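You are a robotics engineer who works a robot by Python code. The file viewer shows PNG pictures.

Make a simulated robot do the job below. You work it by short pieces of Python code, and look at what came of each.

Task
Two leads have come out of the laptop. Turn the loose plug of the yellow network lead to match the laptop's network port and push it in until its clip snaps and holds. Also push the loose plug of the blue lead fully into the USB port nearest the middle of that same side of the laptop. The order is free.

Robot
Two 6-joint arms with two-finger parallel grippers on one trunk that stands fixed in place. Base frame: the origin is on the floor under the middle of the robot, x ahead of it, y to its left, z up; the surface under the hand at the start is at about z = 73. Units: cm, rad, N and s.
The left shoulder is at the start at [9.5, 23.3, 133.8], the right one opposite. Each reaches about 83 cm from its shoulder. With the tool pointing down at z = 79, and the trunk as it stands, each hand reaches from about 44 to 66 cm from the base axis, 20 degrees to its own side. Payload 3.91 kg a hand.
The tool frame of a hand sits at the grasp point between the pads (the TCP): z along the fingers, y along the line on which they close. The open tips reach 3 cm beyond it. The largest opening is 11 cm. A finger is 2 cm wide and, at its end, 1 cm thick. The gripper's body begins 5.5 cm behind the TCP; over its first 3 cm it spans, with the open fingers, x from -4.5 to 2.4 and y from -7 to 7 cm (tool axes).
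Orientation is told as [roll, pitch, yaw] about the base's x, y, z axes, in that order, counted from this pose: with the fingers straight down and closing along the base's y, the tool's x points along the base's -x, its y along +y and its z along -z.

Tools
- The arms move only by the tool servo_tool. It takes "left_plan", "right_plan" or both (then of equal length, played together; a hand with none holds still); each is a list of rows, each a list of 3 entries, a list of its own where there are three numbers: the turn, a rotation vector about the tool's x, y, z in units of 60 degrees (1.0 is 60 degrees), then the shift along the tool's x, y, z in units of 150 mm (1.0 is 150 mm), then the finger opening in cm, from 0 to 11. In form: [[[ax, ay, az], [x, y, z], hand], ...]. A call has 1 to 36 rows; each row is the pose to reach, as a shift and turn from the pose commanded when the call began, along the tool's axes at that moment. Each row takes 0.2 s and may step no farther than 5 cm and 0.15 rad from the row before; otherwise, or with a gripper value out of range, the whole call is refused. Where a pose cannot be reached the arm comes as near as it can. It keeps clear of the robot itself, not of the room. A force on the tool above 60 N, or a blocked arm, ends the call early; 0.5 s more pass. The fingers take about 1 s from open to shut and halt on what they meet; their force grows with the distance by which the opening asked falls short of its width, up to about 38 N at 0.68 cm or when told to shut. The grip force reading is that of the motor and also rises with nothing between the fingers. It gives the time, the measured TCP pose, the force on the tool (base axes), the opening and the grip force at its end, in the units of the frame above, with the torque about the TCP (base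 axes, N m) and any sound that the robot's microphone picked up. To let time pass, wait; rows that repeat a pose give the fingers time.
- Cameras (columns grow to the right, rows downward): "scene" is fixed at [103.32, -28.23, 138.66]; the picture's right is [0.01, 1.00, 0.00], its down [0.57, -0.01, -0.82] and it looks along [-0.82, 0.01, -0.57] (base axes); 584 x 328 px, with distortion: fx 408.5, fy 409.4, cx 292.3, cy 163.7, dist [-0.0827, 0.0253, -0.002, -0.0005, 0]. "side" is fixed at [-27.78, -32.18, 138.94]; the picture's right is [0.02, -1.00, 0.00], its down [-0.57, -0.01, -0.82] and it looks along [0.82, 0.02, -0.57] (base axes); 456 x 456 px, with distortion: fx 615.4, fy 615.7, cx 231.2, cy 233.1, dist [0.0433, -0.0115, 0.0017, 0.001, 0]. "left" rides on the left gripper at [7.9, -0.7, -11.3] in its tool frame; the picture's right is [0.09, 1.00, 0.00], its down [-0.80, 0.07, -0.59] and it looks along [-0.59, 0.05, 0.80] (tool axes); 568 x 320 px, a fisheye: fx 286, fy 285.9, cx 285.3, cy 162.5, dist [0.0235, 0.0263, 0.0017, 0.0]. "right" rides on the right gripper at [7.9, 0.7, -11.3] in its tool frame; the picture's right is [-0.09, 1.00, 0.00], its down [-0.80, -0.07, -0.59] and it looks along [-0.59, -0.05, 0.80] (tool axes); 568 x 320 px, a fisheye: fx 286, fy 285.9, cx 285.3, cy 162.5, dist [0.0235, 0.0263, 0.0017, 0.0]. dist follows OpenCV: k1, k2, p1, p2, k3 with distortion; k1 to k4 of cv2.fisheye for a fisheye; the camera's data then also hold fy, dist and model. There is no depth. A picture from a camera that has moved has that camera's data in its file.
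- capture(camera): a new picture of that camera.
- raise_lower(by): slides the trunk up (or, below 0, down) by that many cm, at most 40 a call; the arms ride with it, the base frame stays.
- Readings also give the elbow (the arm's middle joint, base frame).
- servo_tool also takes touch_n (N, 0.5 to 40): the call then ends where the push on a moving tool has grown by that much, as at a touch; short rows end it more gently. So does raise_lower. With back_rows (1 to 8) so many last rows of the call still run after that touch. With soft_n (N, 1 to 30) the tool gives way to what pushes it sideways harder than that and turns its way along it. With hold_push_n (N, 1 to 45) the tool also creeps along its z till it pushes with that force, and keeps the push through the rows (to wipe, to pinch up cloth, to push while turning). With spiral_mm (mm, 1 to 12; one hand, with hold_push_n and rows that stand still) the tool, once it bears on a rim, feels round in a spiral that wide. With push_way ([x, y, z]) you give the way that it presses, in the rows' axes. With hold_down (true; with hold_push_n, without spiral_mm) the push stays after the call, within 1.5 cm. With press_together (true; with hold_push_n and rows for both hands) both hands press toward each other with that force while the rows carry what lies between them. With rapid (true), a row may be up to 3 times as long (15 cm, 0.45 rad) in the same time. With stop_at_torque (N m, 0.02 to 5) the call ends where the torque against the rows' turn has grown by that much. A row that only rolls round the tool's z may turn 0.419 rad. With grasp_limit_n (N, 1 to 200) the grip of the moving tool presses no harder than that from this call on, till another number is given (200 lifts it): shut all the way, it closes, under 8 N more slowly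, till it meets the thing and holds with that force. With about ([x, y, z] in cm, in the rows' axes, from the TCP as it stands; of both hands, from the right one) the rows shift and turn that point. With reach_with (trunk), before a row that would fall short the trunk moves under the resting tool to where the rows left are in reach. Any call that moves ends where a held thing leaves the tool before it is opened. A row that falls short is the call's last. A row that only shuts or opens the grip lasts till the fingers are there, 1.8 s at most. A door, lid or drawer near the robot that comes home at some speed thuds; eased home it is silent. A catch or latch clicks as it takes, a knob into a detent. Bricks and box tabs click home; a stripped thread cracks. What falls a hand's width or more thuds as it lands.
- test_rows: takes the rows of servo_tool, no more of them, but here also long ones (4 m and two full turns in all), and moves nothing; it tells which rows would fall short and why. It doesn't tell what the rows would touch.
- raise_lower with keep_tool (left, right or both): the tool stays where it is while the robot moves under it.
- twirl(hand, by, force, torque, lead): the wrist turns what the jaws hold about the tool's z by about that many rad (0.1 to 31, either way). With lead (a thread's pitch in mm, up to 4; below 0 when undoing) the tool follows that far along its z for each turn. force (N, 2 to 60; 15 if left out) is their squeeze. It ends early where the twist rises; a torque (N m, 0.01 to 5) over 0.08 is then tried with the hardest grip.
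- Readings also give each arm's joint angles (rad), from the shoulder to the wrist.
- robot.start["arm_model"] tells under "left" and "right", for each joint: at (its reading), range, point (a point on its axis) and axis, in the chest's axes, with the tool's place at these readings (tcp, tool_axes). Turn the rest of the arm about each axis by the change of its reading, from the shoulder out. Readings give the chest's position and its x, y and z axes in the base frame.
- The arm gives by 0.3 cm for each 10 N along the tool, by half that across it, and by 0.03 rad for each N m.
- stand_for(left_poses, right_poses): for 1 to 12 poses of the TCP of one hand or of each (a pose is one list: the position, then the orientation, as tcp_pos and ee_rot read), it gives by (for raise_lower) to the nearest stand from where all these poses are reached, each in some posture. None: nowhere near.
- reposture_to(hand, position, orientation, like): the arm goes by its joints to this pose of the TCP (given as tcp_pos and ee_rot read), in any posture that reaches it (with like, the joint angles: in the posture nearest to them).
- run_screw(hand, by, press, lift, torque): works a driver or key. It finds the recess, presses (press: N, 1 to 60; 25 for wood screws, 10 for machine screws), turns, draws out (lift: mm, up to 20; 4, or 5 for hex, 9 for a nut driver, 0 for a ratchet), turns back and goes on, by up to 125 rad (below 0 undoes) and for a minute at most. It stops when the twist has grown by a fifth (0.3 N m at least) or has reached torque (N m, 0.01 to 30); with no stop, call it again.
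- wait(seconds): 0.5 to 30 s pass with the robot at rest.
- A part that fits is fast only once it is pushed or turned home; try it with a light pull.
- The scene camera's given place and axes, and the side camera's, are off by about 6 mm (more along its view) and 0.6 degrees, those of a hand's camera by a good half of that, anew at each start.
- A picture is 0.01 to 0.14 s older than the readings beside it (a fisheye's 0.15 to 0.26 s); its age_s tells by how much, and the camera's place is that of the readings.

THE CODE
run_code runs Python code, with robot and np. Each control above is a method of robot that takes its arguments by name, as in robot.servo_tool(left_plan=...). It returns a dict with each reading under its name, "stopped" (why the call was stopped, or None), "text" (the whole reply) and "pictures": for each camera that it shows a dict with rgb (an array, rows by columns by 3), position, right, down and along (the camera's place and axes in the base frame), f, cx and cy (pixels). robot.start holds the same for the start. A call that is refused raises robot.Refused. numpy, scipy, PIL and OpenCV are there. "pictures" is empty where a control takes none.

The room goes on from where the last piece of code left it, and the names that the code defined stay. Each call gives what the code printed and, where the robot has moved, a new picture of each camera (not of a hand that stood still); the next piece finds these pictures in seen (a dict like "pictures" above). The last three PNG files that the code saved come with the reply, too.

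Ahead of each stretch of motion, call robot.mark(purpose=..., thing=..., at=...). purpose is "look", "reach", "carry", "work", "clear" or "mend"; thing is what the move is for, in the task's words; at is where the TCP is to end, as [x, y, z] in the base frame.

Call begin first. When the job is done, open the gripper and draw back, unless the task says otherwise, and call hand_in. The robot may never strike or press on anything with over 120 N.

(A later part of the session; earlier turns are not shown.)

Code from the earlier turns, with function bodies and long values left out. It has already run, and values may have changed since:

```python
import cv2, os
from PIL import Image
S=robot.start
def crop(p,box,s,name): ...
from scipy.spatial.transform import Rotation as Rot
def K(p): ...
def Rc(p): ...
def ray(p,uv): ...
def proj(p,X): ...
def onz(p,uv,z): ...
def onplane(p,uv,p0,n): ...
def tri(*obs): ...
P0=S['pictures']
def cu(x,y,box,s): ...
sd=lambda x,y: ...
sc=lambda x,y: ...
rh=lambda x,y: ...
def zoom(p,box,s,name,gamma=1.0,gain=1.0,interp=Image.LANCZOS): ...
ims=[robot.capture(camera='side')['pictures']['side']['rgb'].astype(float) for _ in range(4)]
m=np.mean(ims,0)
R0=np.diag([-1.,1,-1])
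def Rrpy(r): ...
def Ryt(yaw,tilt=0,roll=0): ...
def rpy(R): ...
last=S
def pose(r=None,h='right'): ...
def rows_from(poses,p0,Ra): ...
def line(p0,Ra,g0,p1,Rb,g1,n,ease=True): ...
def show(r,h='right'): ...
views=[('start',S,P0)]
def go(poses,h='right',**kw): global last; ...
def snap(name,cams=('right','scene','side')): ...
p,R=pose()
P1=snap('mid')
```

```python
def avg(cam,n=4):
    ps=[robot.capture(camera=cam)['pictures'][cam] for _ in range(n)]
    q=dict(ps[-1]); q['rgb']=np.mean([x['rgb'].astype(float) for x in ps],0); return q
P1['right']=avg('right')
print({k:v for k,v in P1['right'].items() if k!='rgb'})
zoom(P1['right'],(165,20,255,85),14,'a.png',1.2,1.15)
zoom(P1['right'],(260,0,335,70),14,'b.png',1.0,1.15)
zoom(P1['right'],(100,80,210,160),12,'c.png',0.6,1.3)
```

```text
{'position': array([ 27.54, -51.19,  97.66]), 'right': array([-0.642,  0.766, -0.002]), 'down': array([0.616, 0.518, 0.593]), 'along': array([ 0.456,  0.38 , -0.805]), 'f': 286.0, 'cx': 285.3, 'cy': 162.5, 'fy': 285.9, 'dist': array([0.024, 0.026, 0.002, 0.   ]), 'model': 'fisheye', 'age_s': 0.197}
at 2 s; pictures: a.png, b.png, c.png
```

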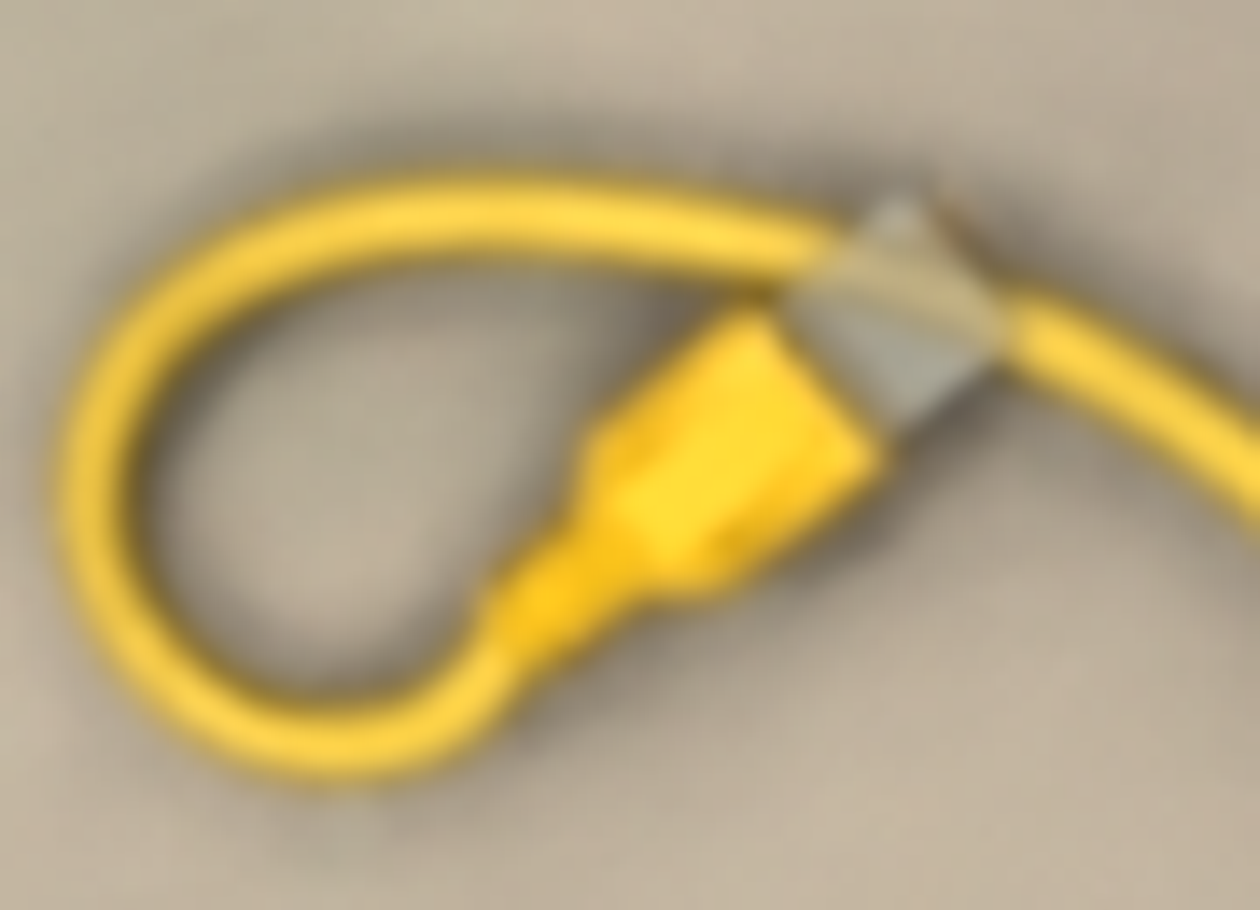

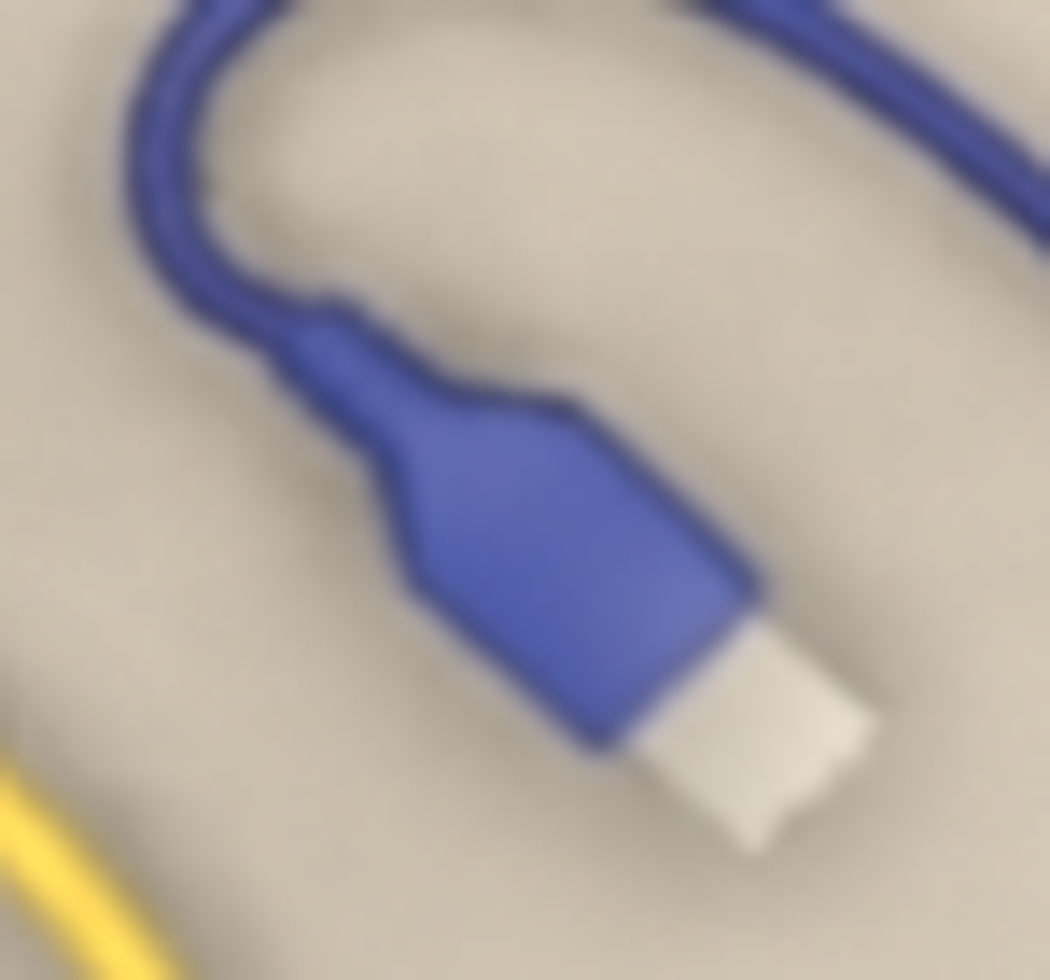

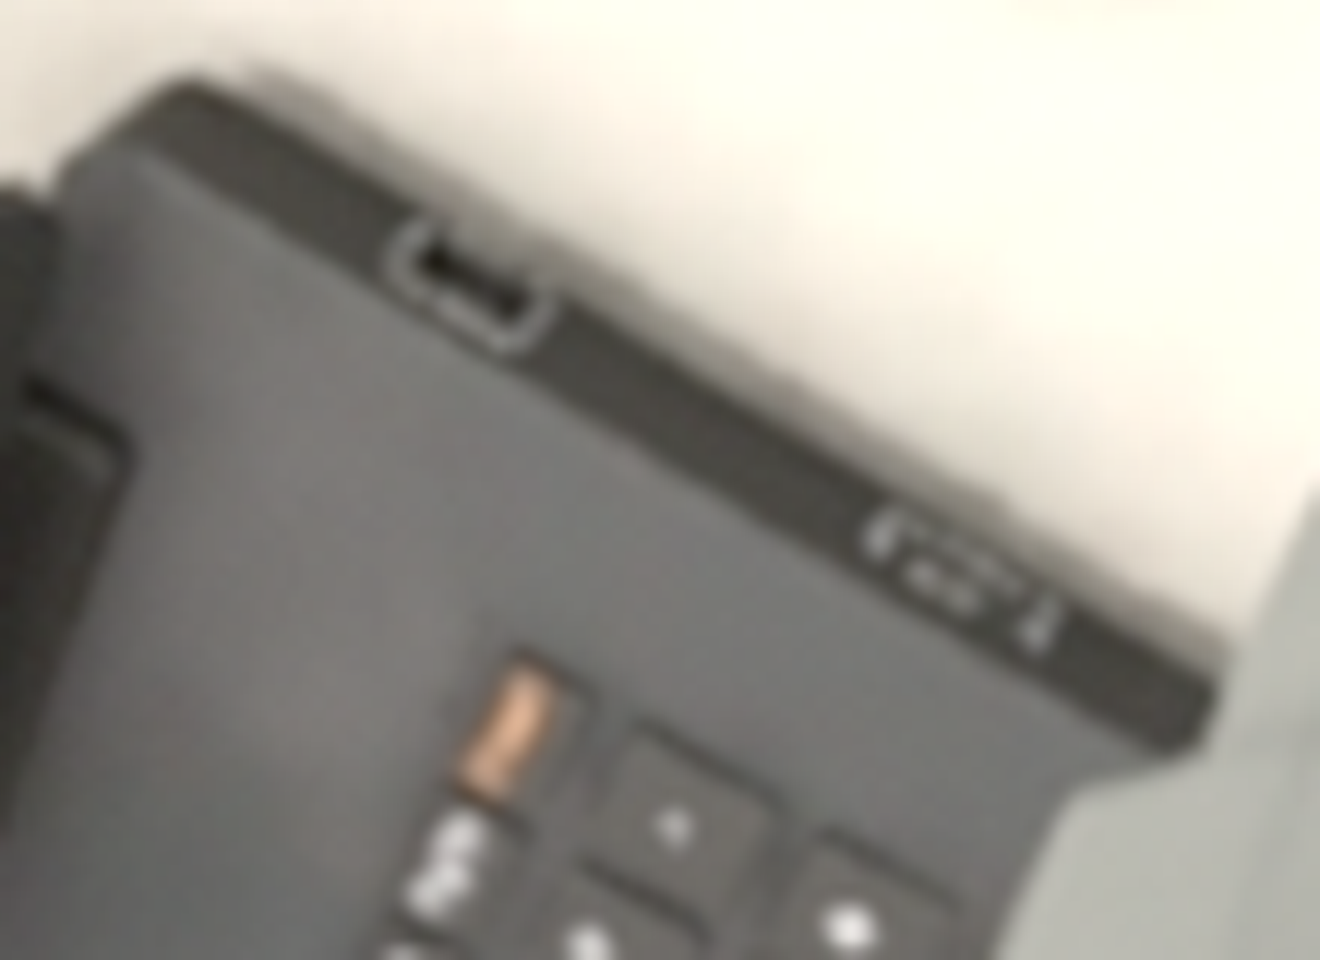

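```python
m_y=lambda x,y:(P1['right'],cu(x,y,(165,20),14))
m_b=lambda x,y:(P1['right'],cu(x,y,(260,0),14))
m_p=lambda x,y:(P1['right'],cu(x,y,(100,80),12))
print('orange',tri(rh(363,452),m_p(507,733)),tri(sd(893,141),m_p(507,733)),tri(sc(340,507),m_p(507,733)))
print('dot',tri(rh(421,442),m_p(674,824)),'star',tri(rh(486,431),m_p(850,926)))
print('yel tail',tri(rh(350,85),m_y(500,650)))
for z in (73.4,74):
  for n,uv in dict(fl=(600,760),fr=(770,595),bl=(408,585),br=(575,395),tl=(752,860),tr=(882,718),tail=(295,325)).items():
    print(z,n,onz(*m_b(*uv),z))
print('usb',tri(sd(714,588),m_b(685,678)),tri(sc(622,226),m_b(685,678)))
```

```text
orange (array([ 46.943, -53.354,  75.772]), [0.09, 0.09]) (array([ 48.405, -53.445,  74.036]), [0.02, 0.02]) (array([ 45.853, -53.184,  76.953]), [0.03, 0.03])
dot (array([ 46.873, -51.775,  75.697]), [0.09, 0.09]) star (array([ 46.775, -50.048,  75.696]), [0.06, 0.06])
yel tail (array([ 37.543, -52.366,  74.422]), [0.04, 0.04])
73.4 fl [ 31.495 -46.04   73.4  ]
73.4 fr [ 30.036 -45.957  73.4  ]
73.4 bl [ 31.411 -47.644  73.4  ]
73.4 br [ 29.877 -47.652  73.4  ]
73.4 tl [ 31.362 -44.905  73.4  ]
73.4 tr [ 30.157 -44.923  73.4  ]
73.4 tail [ 30.615 -49.181  73.4  ]
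74 fl [ 31.397 -46.167  74.   ]
74 fr [ 29.975 -46.087  74.   ]
74 bl [ 31.315 -47.731  74.   ]
74 br [ 29.819 -47.74   74.   ]
74 tl [ 31.268 -45.06   74.   ]
74 tr [ 30.092 -45.078  74.   ]
74 tail [ 30.539 -49.231  74.   ]
usb (array([ 30.893, -45.782,  72.65 ]), [0.06, 0.06]) (array([ 30.319, -46.25 ,  75.975]), [0.31, 0.31])
at 2 s; pictures: none, as the robot has not moved
```

```python
p,R=pose()
robot.mark(purpose='reach',thing='loose plug of the blue lead',at=[30.65,-47.3,79.0])
r=go(line(p,R,5.5,[30.65,-47.3,79.0],Ryt(88,0),3.4,8))
P2=snap('preblue'); P2['right']=avg('right')
zoom(P2['right'],(220,40,360,160),9,'a.png',1.0,1.15)
zoom(P2['right'],(0,0,200,200),6,'b.png',0.7,1.2)
zoom(P2['scene'],(160,150,260,250),10,'c.png',0.8,1.1)
```

```text
t 5.0 stopped None pos [30.41, -47.23, 79.11] rpy [ 0.1 -0.3 88.2] F [0.3, 0.9, -0.1] M [-0.01, 0.01, 0.0] w 3.4 gf 0.0 q [-0.232, 0.656, 0.0, 1.599, 0.661, -1.367, -1.58]
at 5 s; pictures: scene, right, side, a.png, b.png, c.png
```

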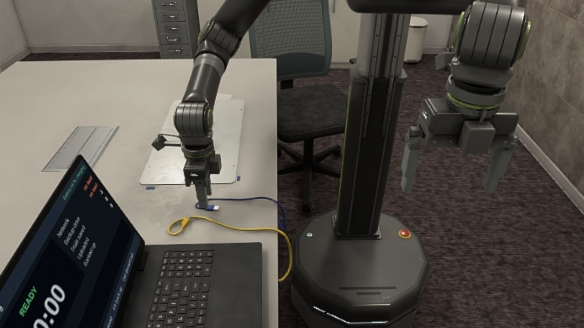

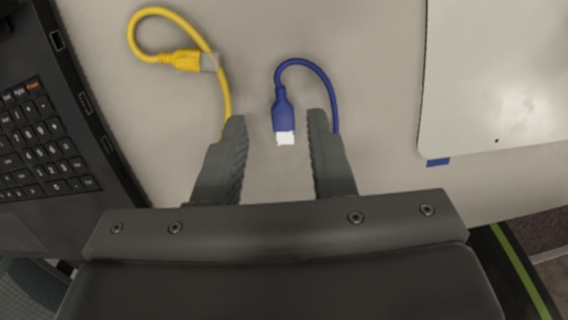

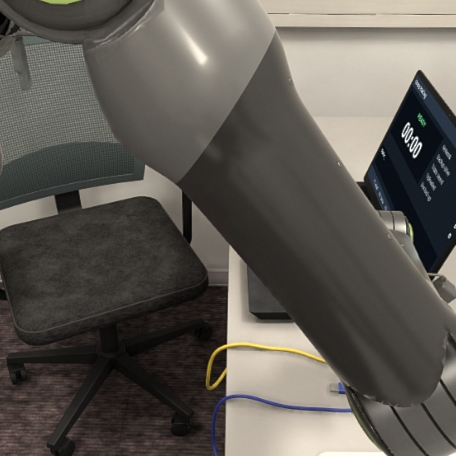

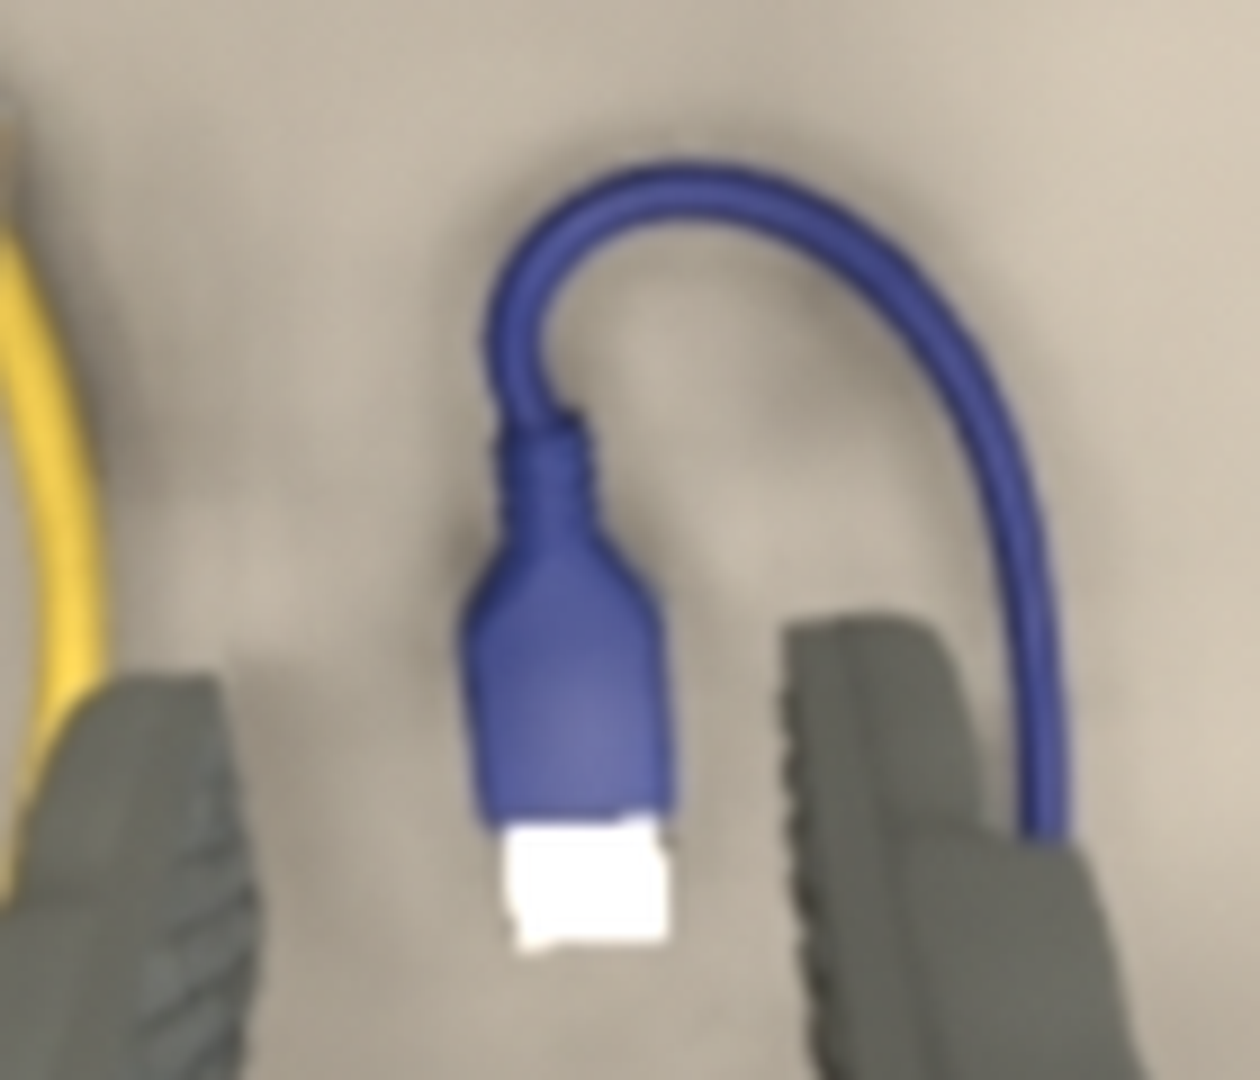

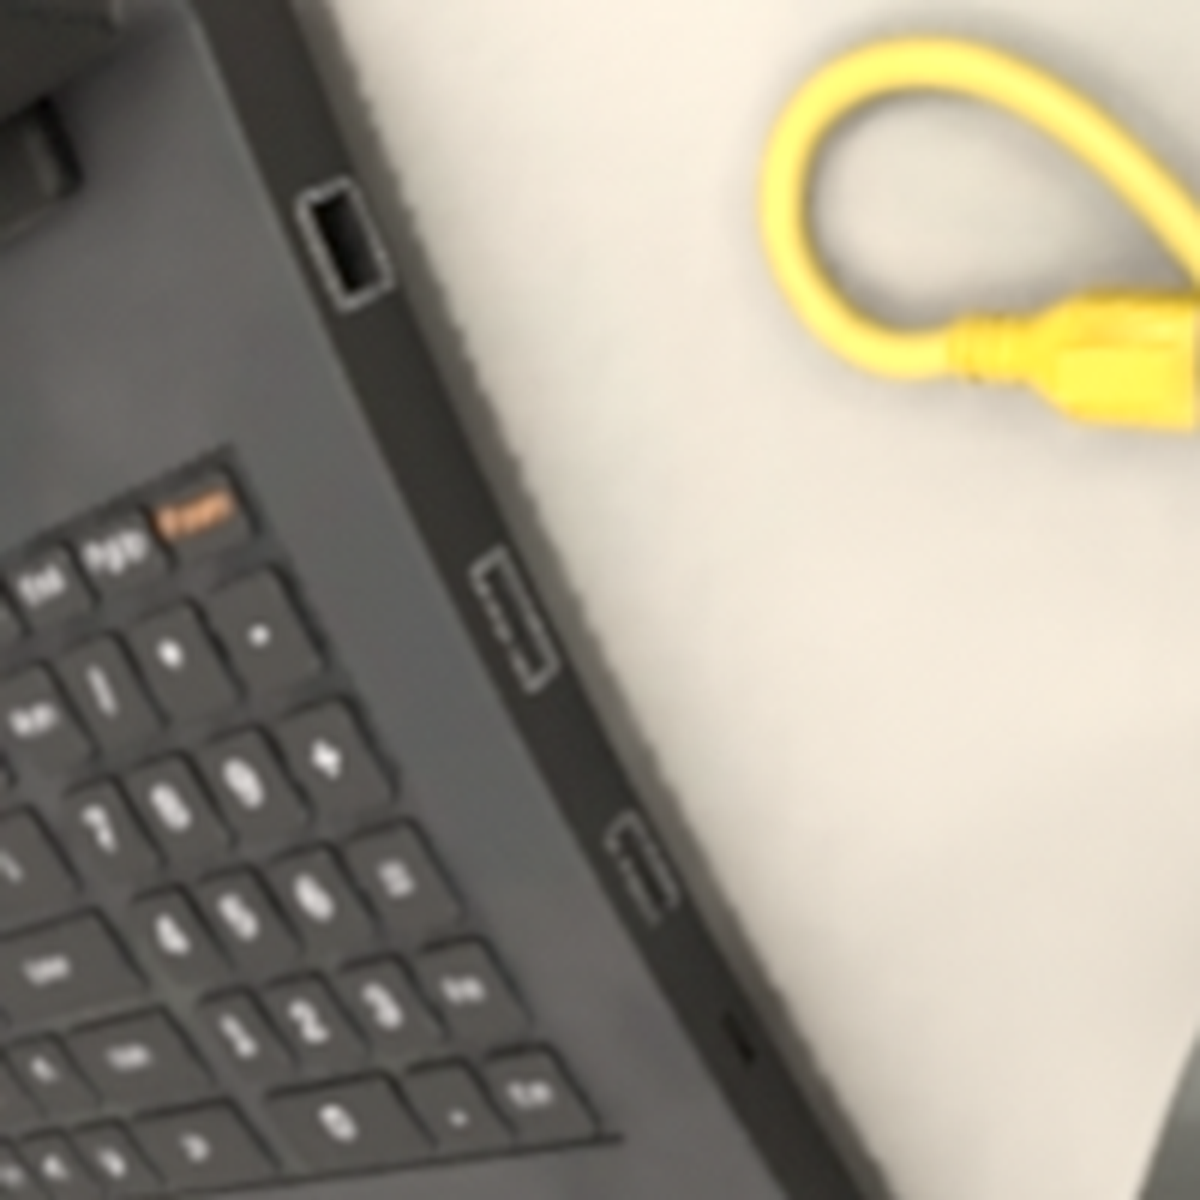

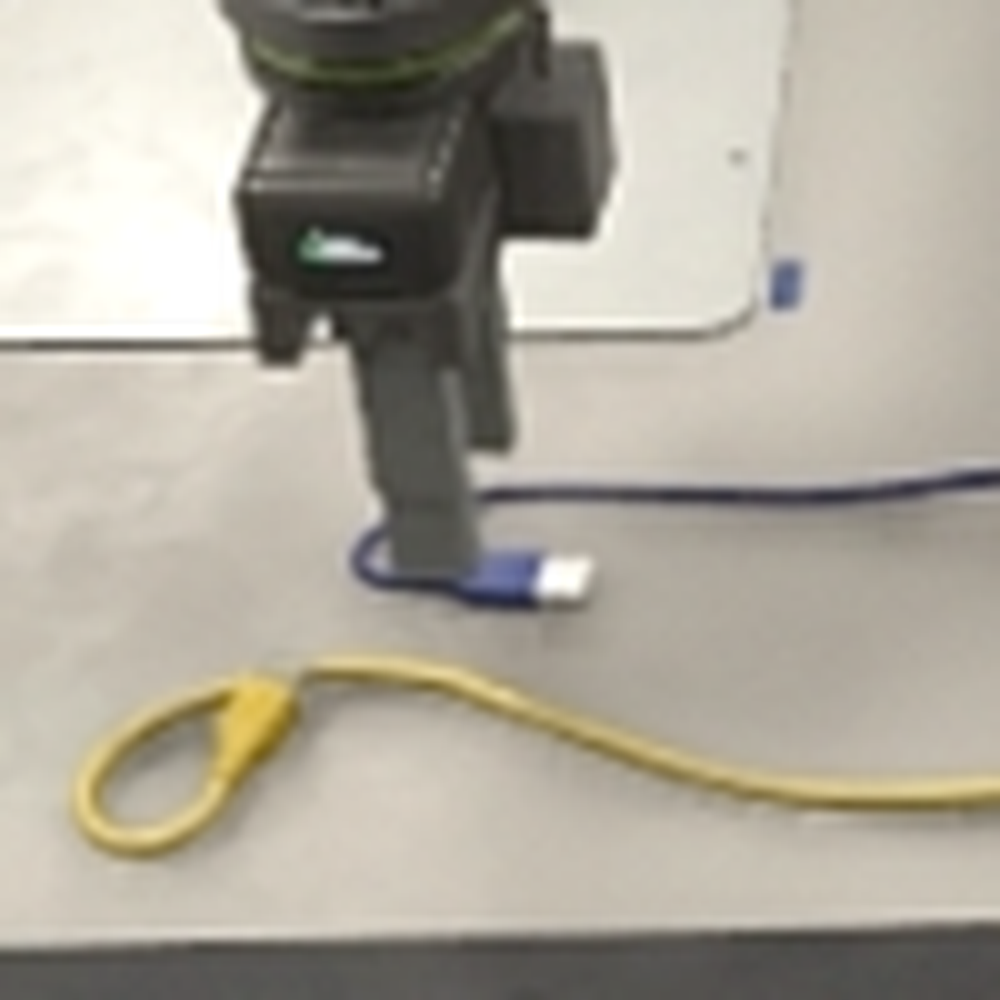

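```python
def rectify(p,o,u,v,w,h,s,gamma=1,gain=1):
    # o: centre, u: right dir, v: down dir
    xs=(np.arange(int(w*s))+.5)/s-w/2; ys=(np.arange(int(h*s))+.5)/s-h/2
    X=np.array(o,float)+xs[None,:,None]*np.array(u,float)+ys[:,None,None]*np.array(v,float)
    uv=proj(p,X.reshape(-1,3)).reshape(len(ys),len(xs),2).astype(np.float32)
    im=cv2.remap(p['rgb'].astype(np.float32),uv[...,0],uv[...,1],cv2.INTER_LANCZOS4)
    return (np.clip(gain*(np.clip(im,0,255)/255)**gamma,0,1)*255).astype(np.uint8)
a=rectify(P2['right'],[44.4,-51,74.5],[0,-1,0],[0,0,-1],16,3.5,90,0.6,1.5)
b=rectify(P1['right'],[44.4,-51,74.5],[0,-1,0],[0,0,-1],16,3.5,90,0.6,1.5)
c=rectify(P0['side'],[43.8,-51,74.3],[0,-1,0],[0,0,-1],16,3.5,90,0.6,1.3)
Image.fromarray(np.vstack([a,b,c])).save('a.png')
zoom(P2['right'],(145,35,235,90),14,'b.png',1.6,1.2)
zoom(P2['right'],(40,20,130,165),8,'c.png',0.6,1.5)
```

```text
at 5 s; pictures: a.png, b.png, c.png
```

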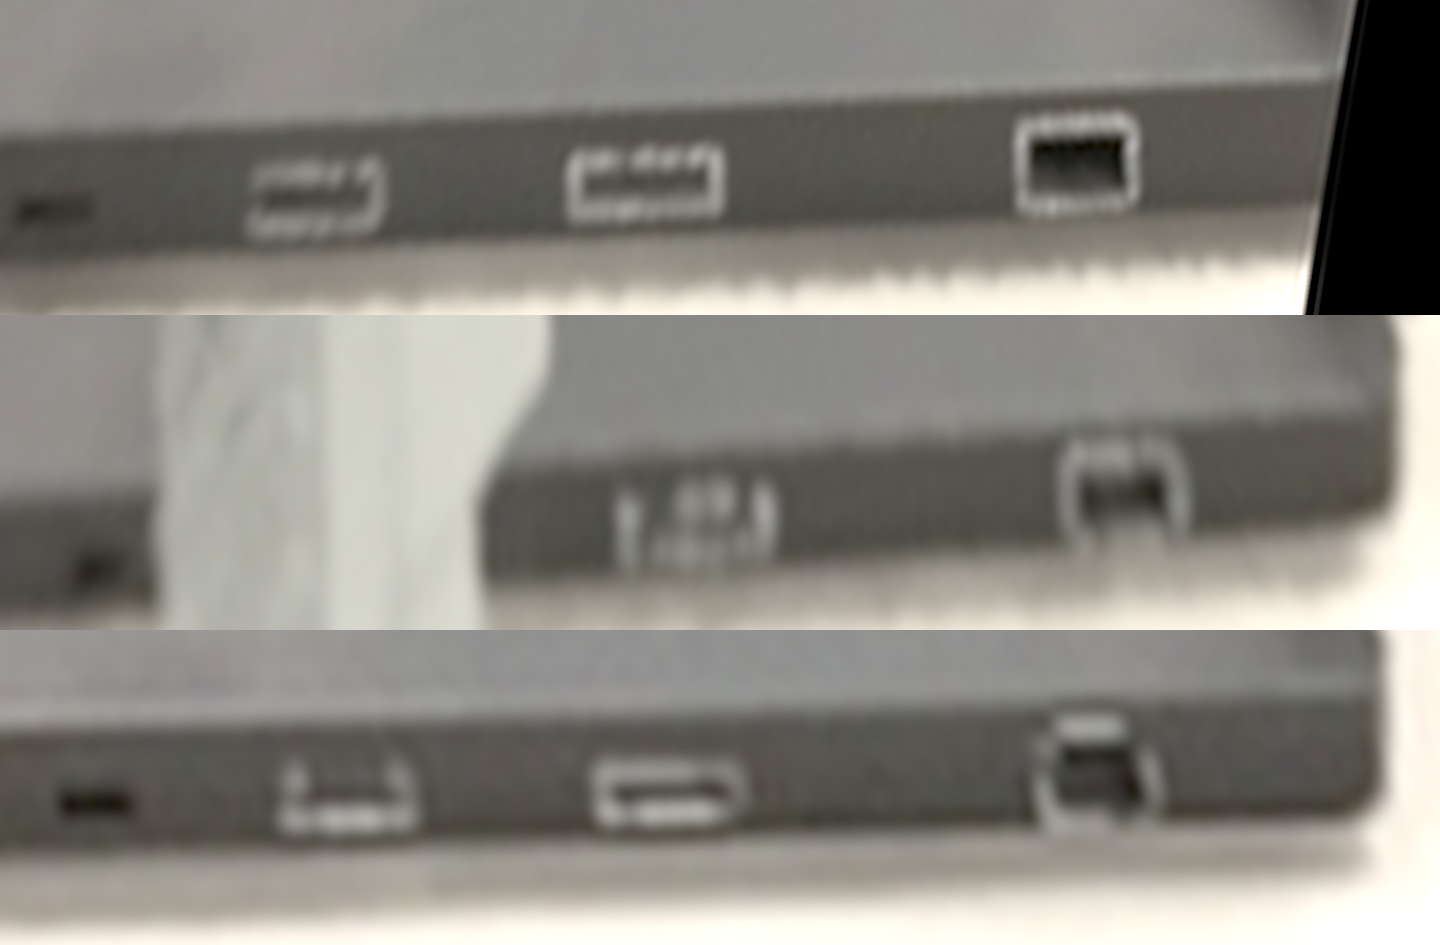

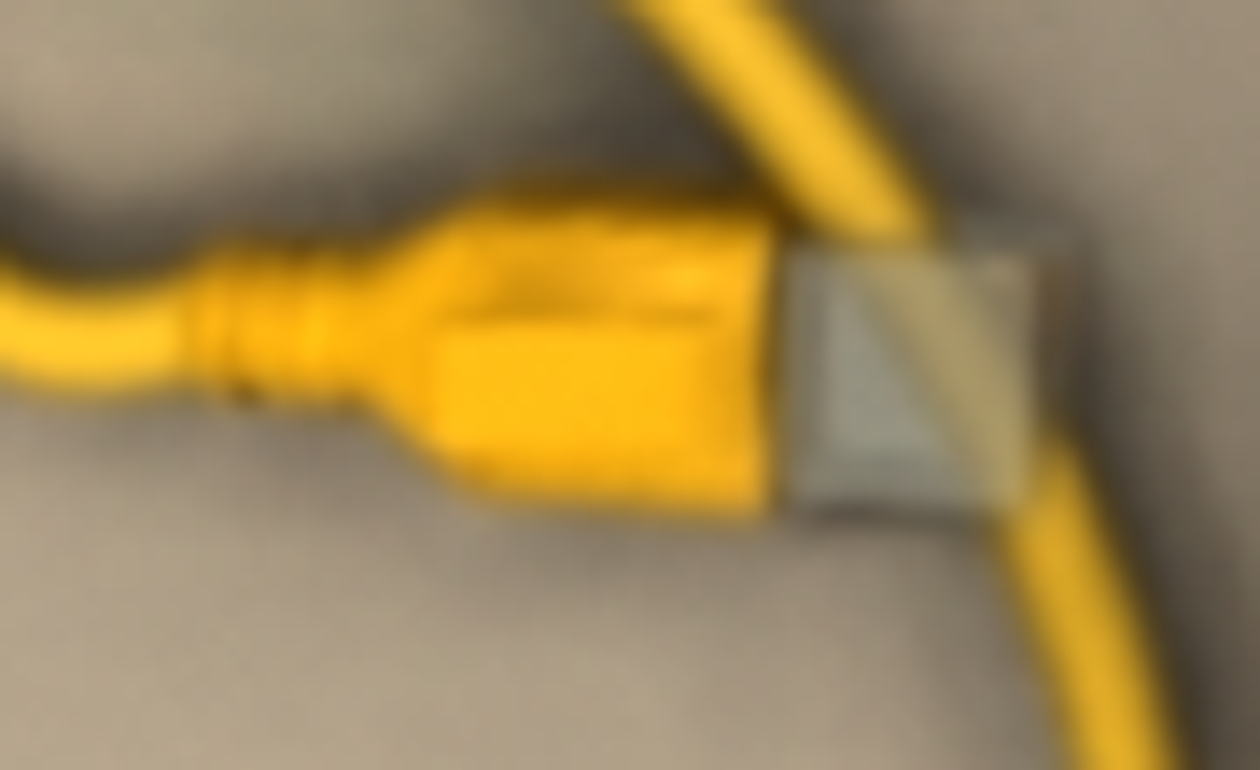

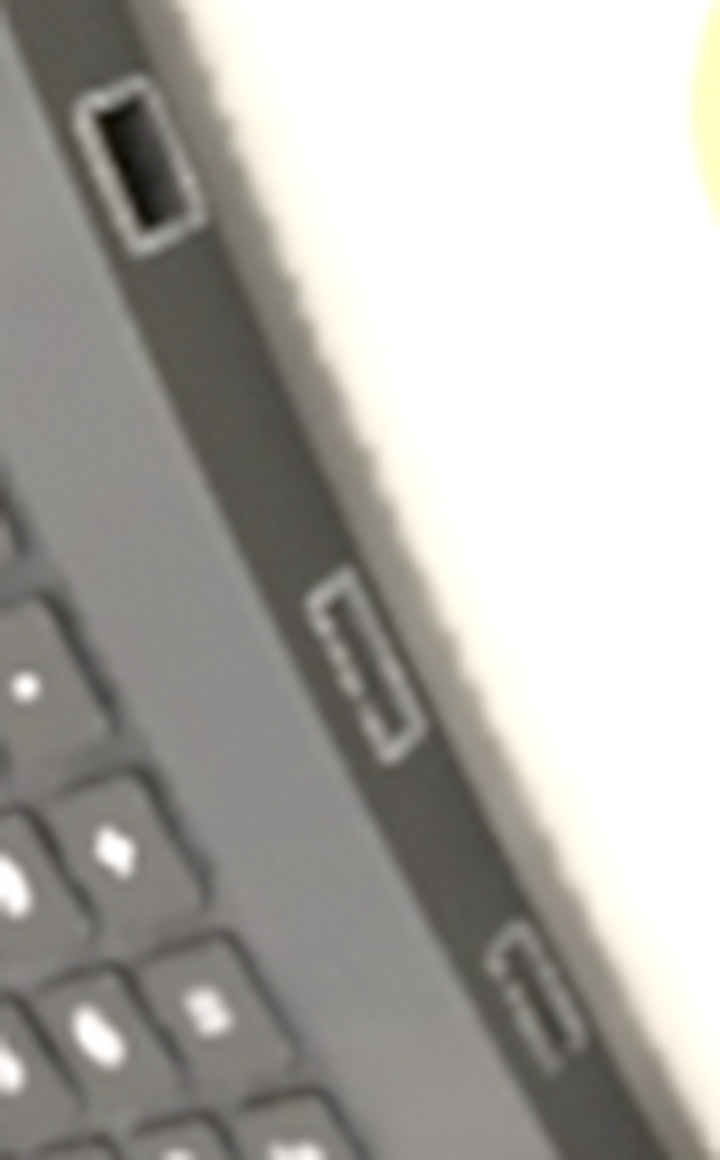

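```python
ims=[]
for P,c in ((P0,[(181,121),(374,106)]),(P1,[(226,117),(326,108)]),(P2,[(244,115),(307,110)])):
    row=[]
    for (x,y) in c:
        row.append(np.array(zoom(P['right'],(x-15,y-10,x+15,y+35),8,'t.png',0.8,1.1)))
    ims.append(np.hstack(row))
Image.fromarray(np.hstack(ims)).save('a.png')
tops=[rectify(P['right'],[50,-50,75.7],[0,-1,0],[-1,0,0],14,14,35,0.7,1.2) for P in (P0,P1,P2)]
Image.fromarray(np.hstack(tops)).save('b.png')
tops=[rectify(P['right'],[34,-50,73.6],[0,-1,0],[-1,0,0],14,14,35,1,1.1) for P in (P0,P1,P2)]
Image.fromarray(np.hstack(tops)).save('c.png')
for nm,r_,P in views:
    p,R=pose(r_); q=P['right']; print(nm,R.T@(q['position']-p),(Rc(q)@R).round(4).tolist())
```

```text
start [  7.804   0.693 -11.096] [[-0.0854, 0.9963, 0.0], [-0.8, -0.0686, -0.5961], [-0.5939, -0.0509, 0.8029]]
mid [  7.9     0.563 -11.217] [[-0.0873, 0.9962, -0.003], [-0.8011, -0.072, -0.5942], [-0.5921, -0.0494, 0.8043]]
preblue [  7.936   0.607 -11.249] [[-0.0904, 0.9959, 0.0013], [-0.8002, -0.0718, -0.5954], [-0.5928, -0.0549, 0.8035]]
at 5 s; pictures: a.png, b.png, c.png
```

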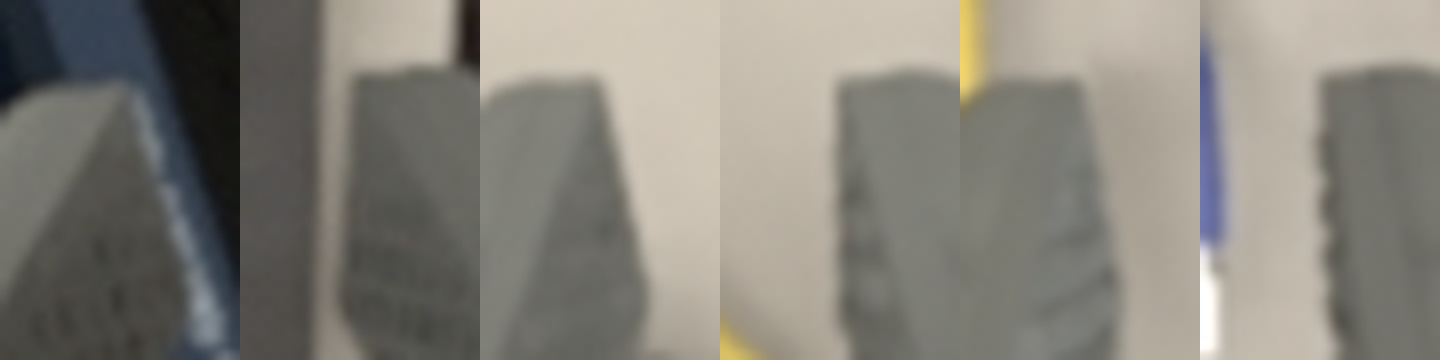

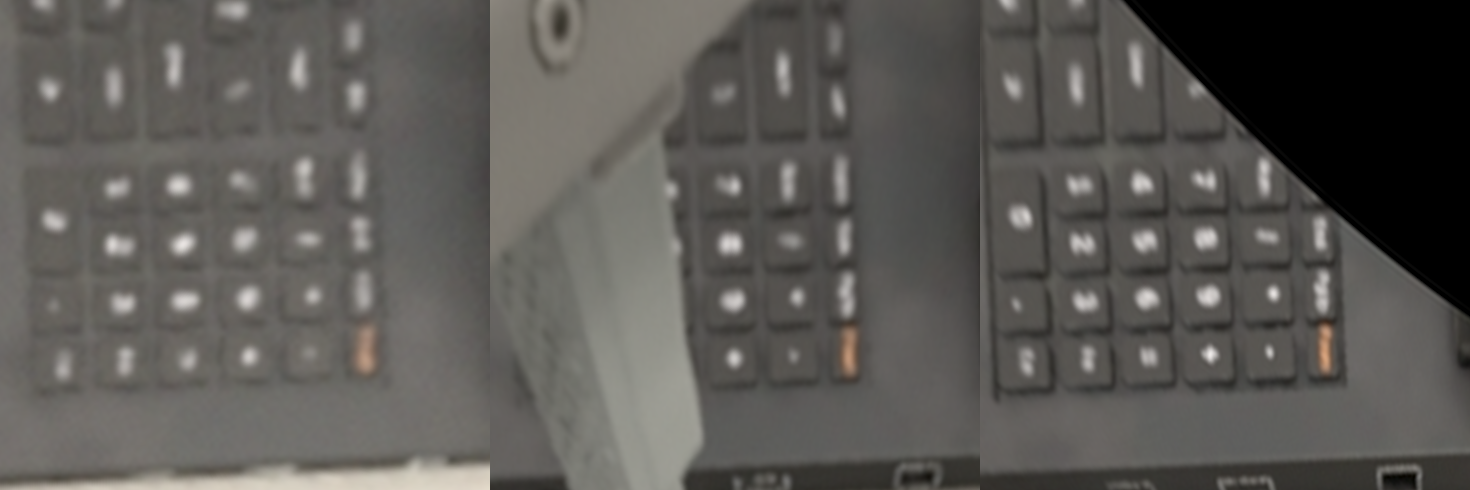

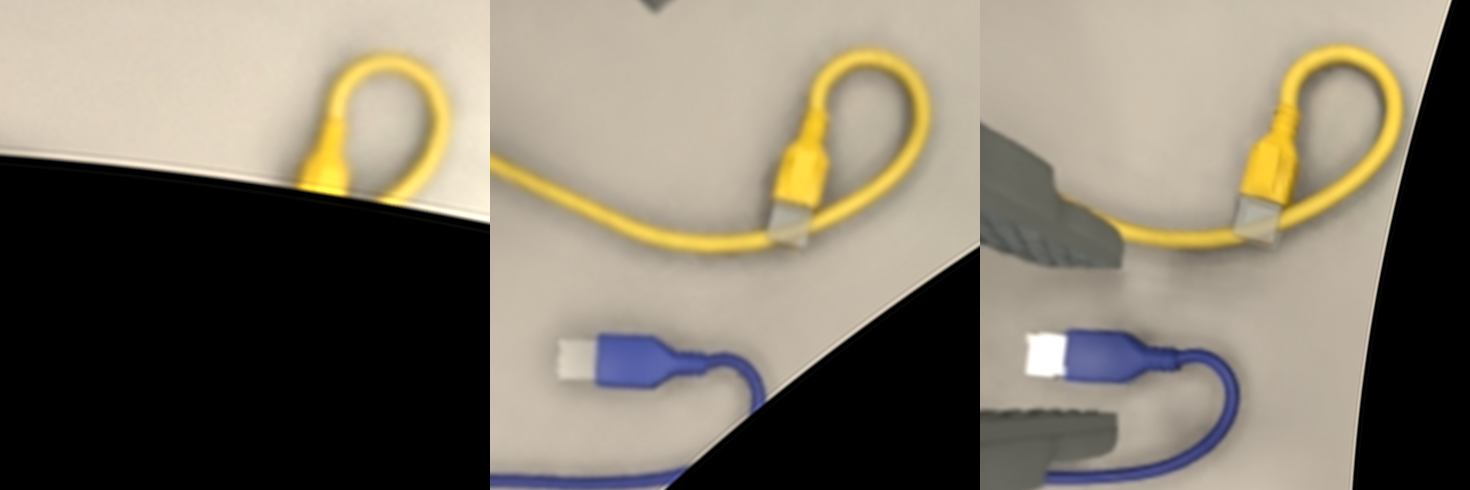

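```python
from scipy.optimize import least_squares
from scipy import ndimage as ndi
Mpos=np.array([7.9,0.68,-11.25]); 
MR=np.array([[-0.0872,0.9962,0],[-0.8007,-0.0701,-0.595],[-0.5927,-0.0519,0.8037]]); u_,_,v_=np.linalg.svd(MR); MR=u_@v_
def keyobs(P,guess,c=[50,-50,75.7],s=35):
    im=rectify(P,c,[0,-1,0],[-1,0,0],14,14,s,1,1).astype(float).max(2); im=ndi.gaussian_filter(im,1.5)
    out={}
    for n,(x,y) in guess.items():
        for _ in range(3):
            xi,yi=int(round(x)),int(round(y)); hy=26 if n in('or','pg','end') else 17
            w=im[yi-hy:yi+hy+1,xi-17:xi+18]; w=np.clip(w-(np.median(w)+0.3*(w.max()-np.median(w))),0,None)
            cy,cx=ndi.center_of_mass(w); x,y=xi-17+cx,yi-hy+cy
        X=np.array(c)+((x+.5)/s-7)*np.array([0,-1,0])+((y+.5)/s-7)*np.array([-1,0,0])
        out[n]=proj(P,X)[0]
    return out
g0={'or':(365,350),'-':(311,352),'+':(249,356),'=':(187,360),'en':(125,360),'en2':(62,365),'*':(313,296),'9':(247,299),'6':(184,301),'3':(122,303),'.':(53,306),'8':(244,239),'5':(181,243),'2':(119,245),'0':(55,220),'4':(179,185),'1':(117,187),'7':(244,182),'/':(308,239),'pg':(362,290)}
g1={'or':(849,352),'-':(793,356),'+':(734,359),'*':(797,297),'9':(732,300),'8':(729,243),'7':(728,185),'/':(791,241),'pg':(846,294)}
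g2={'or':(1325,348),'-':(1270,352),'+':(1210,354),'=':(1149,357),'en':(1087,358),'en2':(1027,362),'*':(1273,293),'9':(1208,296),'6':(1146,299),'3':(1084,302),'.':(1017,304),'8':(1205,238),'5':(1143,241),'2':(1081,244),'0':(1020,217),'4':(1141,183),'1':(1079,186),'7':(1204,180),'/':(1267,236),'pg':(1322,291)}
OBS={0:keyobs(P0['right'],g0),1:keyobs(P1['right'],{k:(x-490,y) for k,(x,y) in g1.items()}),2:keyobs(P2['right'],{k:(x-980,y) for k,(x,y) in g2.items()})}
CAM={0:P0['right'],1:P1['right'],2:P2['right']}
p2b=lambda x,y:cu(x,y,(220,40),9); p2y=lambda x,y:cu(x,y,(145,35),14); p2p=lambda x,y:cu(x,y,(40,20),8)
OBS[1].update(bfront=m_b(690,683)[1],btip=m_b(817,789)[1],btail=m_b(298,322)[1],ytail=m_y(500,645)[1],yfront=m_y(822,380)[1],net=m_p(470,281)[1],hdmi=m_p(962,578)[1])
OBS[2].update(bfront=p2b(580,820),btip=p2b(593,943),btail=p2b(540,418),ytail=p2y(190,330),yfront=p2y(772,365),net=p2p(140,163),hdmi=p2p(368,666))
OBS[0].update(ytail=rh(350,85)[1])
FING=[(11.04,(181.9,121.2),(372.7,104.7)),(5.48,(225.6,116.2),(325.3,107.1)),(3.4,(244.1,114.6),(306.6,108.7))]
FAR=[(5.48,-1,(231.8,144.1)),(3.4,-1,(248.7,142.1)),(11.04,1,(371.3,133.7))]
def corr(p,m,e=None):
    R=Rc(p); q=dict(p)
    q['position']=np.array(p['position'])+R.T@m[:3]+(0 if e is None else e[:3])
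    R2=Rot.from_rotvec(m[3:6]).as_matrix()@R
    if e is not None: R2=R2@Rot.from_rotvec(e[3:6]).as_matrix()
    q['right'],q['down'],q['along']=R2; return q
TC=dict(P2['right']); TC['position']=Mpos; TC['right'],TC['down'],TC['along']=MR
def BA(sp=0.03,sr=0.001,verbose=True):
    names=sorted({n for o in OBS.values() for n in o if sum(n in oo for oo in OBS.values())>1})
    X0=np.array([tri(*[(CAM[v],OBS[v][n]) for v in OBS if n in OBS[v]])[0] for n in names])
    vs=list(OBS); nv=len(vs)
    def un(x): return x[:6],x[6:9],x[9:9+6*nv].reshape(nv,6),x[9+6*nv:].reshape(-1,3)
    def f(x):
        m,fg,E,X=un(x); r=[m[:3]/0.25,m[3:]/0.005,(fg-[1,0,3])/[0.1,0.05,0.05],(E[:,:3]/sp).ravel(),(E[:,3:]/sr).ravel()]
        t=corr(TC,m)
        for w,l,rr in FING: r.append((proj(t,[[fg[0],-w/2-fg[1],fg[2]],[fg[0],w/2+fg[1],fg[2]]])-[l,rr]).ravel()/0.5)
        for w,sg,uv in FAR: r.append((proj(t,[-fg[0],sg*(w/2+fg[1]),fg[2]])-uv).ravel()/1.5)
        for i,v in enumerate(vs):
            idx=[j for j,n in enumerate(names) if n in OBS[v]]
            r.append((proj(corr(CAM[v],m,E[i]),X[idx])-[OBS[v][names[j]] for j in idx]).ravel()/0.5)
        return np.concatenate(r)
    s=least_squares(f,np.r_[np.zeros(6),1,0,3,np.zeros(6*nv),X0.ravel()],loss='soft_l1',f_scale=1.5)
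    m,fg,E,X=un(s.x); C=np.linalg.inv(s.jac.T@s.jac); sd_=np.sqrt(np.diag(C))
    if verbose:
        print('cost',s.cost,len(s.fun),'m',m[:3],np.degrees(m[3:]),'sd',sd_[:3],np.degrees(sd_[3:6]),'fg',fg); print(E[:,:3],np.degrees(E[:,3:]))
        for n,x,sx in zip(names,X,sd_[9+6*nv:].reshape(-1,3)): print(n,x,sx)
    return m,dict(zip(vs,E)),dict(zip(names,X))
m,E,XX=BA()
print('mount in tool',corr(TC,m)['position'])
```

```text
cost 17.01369748242967 173 m [ 0.454 -0.034 -0.304] [ 0.107 -0.132 -0.32 ] sd [0.079 0.075 0.107] [0.226 0.259 0.156] fg [0.964 0.079 3.006]
[[-0.018 -0.008 -0.004]
 [ 0.02   0.035  0.026]
 [-0.001 -0.022 -0.02 ]] [[ 0.013 -0.047  0.025]
 [-0.051  0.088 -0.024]
 [ 0.033 -0.032  0.001]]
* [ 48.6   -51.481  75.388] [0.176 0.082 0.222]
+ [ 46.839 -49.623  75.385] [0.158 0.083 0.213]
- [ 46.927 -51.362  75.356] [0.165 0.079 0.219]
. [ 48.31  -43.943  75.408] [0.159 0.116 0.211]
/ [ 50.212 -51.318  75.433] [0.19  0.087 0.226]
0 [ 50.887 -44.052  75.356] [0.192 0.127 0.227]
1 [ 51.73  -45.803  75.431] [0.19  0.114 0.225]
2 [ 50.153 -45.821  75.331] [0.179 0.111 0.221]
3 [ 48.365 -45.962  75.407] [0.163 0.106 0.213]
4 [ 51.836 -47.619  75.387] [0.195 0.106 0.228]
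5 [ 50.114 -47.73   75.419] [0.18  0.101 0.22 ]
6 [ 48.462 -47.772  75.411] [0.167 0.097 0.215]
7 [ 52.011 -49.495  75.301] [0.21  0.101 0.237]
8 [ 50.247 -49.508  75.361] [0.186 0.092 0.224]
9 [ 48.515 -49.597  75.397] [0.171 0.087 0.218]
= [ 46.695 -47.845  75.463] [0.154 0.093 0.209]
bfront [ 30.31  -45.594  73.802] [0.049 0.107 0.224]
btail [ 30.168 -48.788  73.654] [0.046 0.084 0.242]
btip [ 30.316 -44.596  73.969] [0.05  0.114 0.219]
en [ 46.732 -46.02   75.382] [0.15  0.102 0.207]
en2 [ 46.542 -44.262  75.459] [0.146 0.11  0.204]
hdmi [ 43.784 -50.39   74.41 ] [0.204 0.087 0.28 ]
net [ 44.025 -55.167  74.355] [0.238 0.072 0.314]
or [ 46.919 -52.995  75.425] [0.167 0.076 0.222]
pg [ 48.682 -52.921  75.357] [0.182 0.081 0.227]
yfront [ 34.664 -51.327  74.064] [0.093 0.07  0.281]
ytail [ 37.441 -51.982  73.715] [0.105 0.066 0.255]
mount in tool [  8.068   1.15  -11.475]
at 5 s; pictures: none, as the robot has not moved
```

```python
def toolpose(q):
    R=Rc(q).T@MR; return np.array(q['position'])-R@Mpos,R
EST=toolpose(P2['right']); print(EST[0],np.degrees(rpy(EST[1])))
def mv(poses,**kw):
    global last,EST
    r=robot.servo_tool(right_plan=rows_from(poses,*EST),**kw); last=r; show(r)
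    if r['stopped'] or 'sound' in r['text'].lower() or 'heard' in r['text'].lower(): print(r['text'])
    EST=toolpose(robot.capture(camera='right')['pictures']['right']); print('   est',EST[0],np.degrees(rpy(EST[1])).round(2))
    return r
p,R=EST
robot.mark(purpose='reach',thing='loose plug of the blue lead',at=[30.27,-46.8,76.1])
Rb=Ryt(88,0)
ps=line(p,R,3.4,[30.27,-46.8,76.9],Rb,3.0,4,False)+line(np.array([30.27,-46.8,76.9]),Rb,3.0,[30.27,-46.8,76.05],Rb,3.0,5,False)
r=mv(ps,touch_n=3)
print(r['text'])
P3=snap('atblue'); P3['right']=avg('right')
zoom(P3['right'],(220,60,360,180),9,'a.png',1.0,1.15)
zoom(P3['scene'],(180,180,240,230),16,'c.png',0.8,1.1)
```

```text
[ 30.523 -47.267  79.112] [ 0.037 -0.306 88.054]
t 7.3 stopped None pos [30.17, -46.83, 76.0] rpy [ 0.  -0.2 88.2] F [0.8, -0.2, 0.9] M [-0.05, 0.03, -0.01] w 3.02 gf 0.1 q [-0.215, 0.592, 0.0, 1.506, 0.607, -1.306, -1.63]
   est [ 30.279 -46.711  76.033] [-0.08 -0.08 88.1 ]
t: 7.3
left_tcp_pos: [60.27, -5.28, 106.69]
left_ee_rot: [0.002, 0.003, 0.0]
left_force: [0.4, 0.3, -0.4]
left_moment: [0.0, 0.03, 0.01]
left_gripper_width: 11.02
left_grip_force: 0.0
left_joint angles: [1.044, -0.34, 0.0, 0.976, -0.072, -1.969, 0.475]
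left_elbow: [35.7, 7.57, 116.56]
right_tcp_pos: [30.17, -46.83, 76.0]
right_ee_rot: [0.0, -0.003, 1.539]
right_force: [0.8, -0.2, 0.9]
right_moment: [-0.05, 0.03, -0.01]
right_gripper_width: 3.02
right_grip_force: 0.1
right_joint angles: [-0.215, 0.592, 0.0, 1.506, 0.607, -1.306, -1.63]
right_elbow: [2.71, -42.71, 104.19]
right joints allow a turn about the tool's z of: [4.538, -1.222]
trunk travel left (down, up): [-82.5, 11.5]
chest position: [0.46, -0.26, 132.91]
chest axes: [[1.0, 0.0, -0.0033], [0.0, 1.0, 0.0023], [0.0033, -0.0023, 1.0]]
at 7 s; pictures: scene, right, side, a.png, c.png
```

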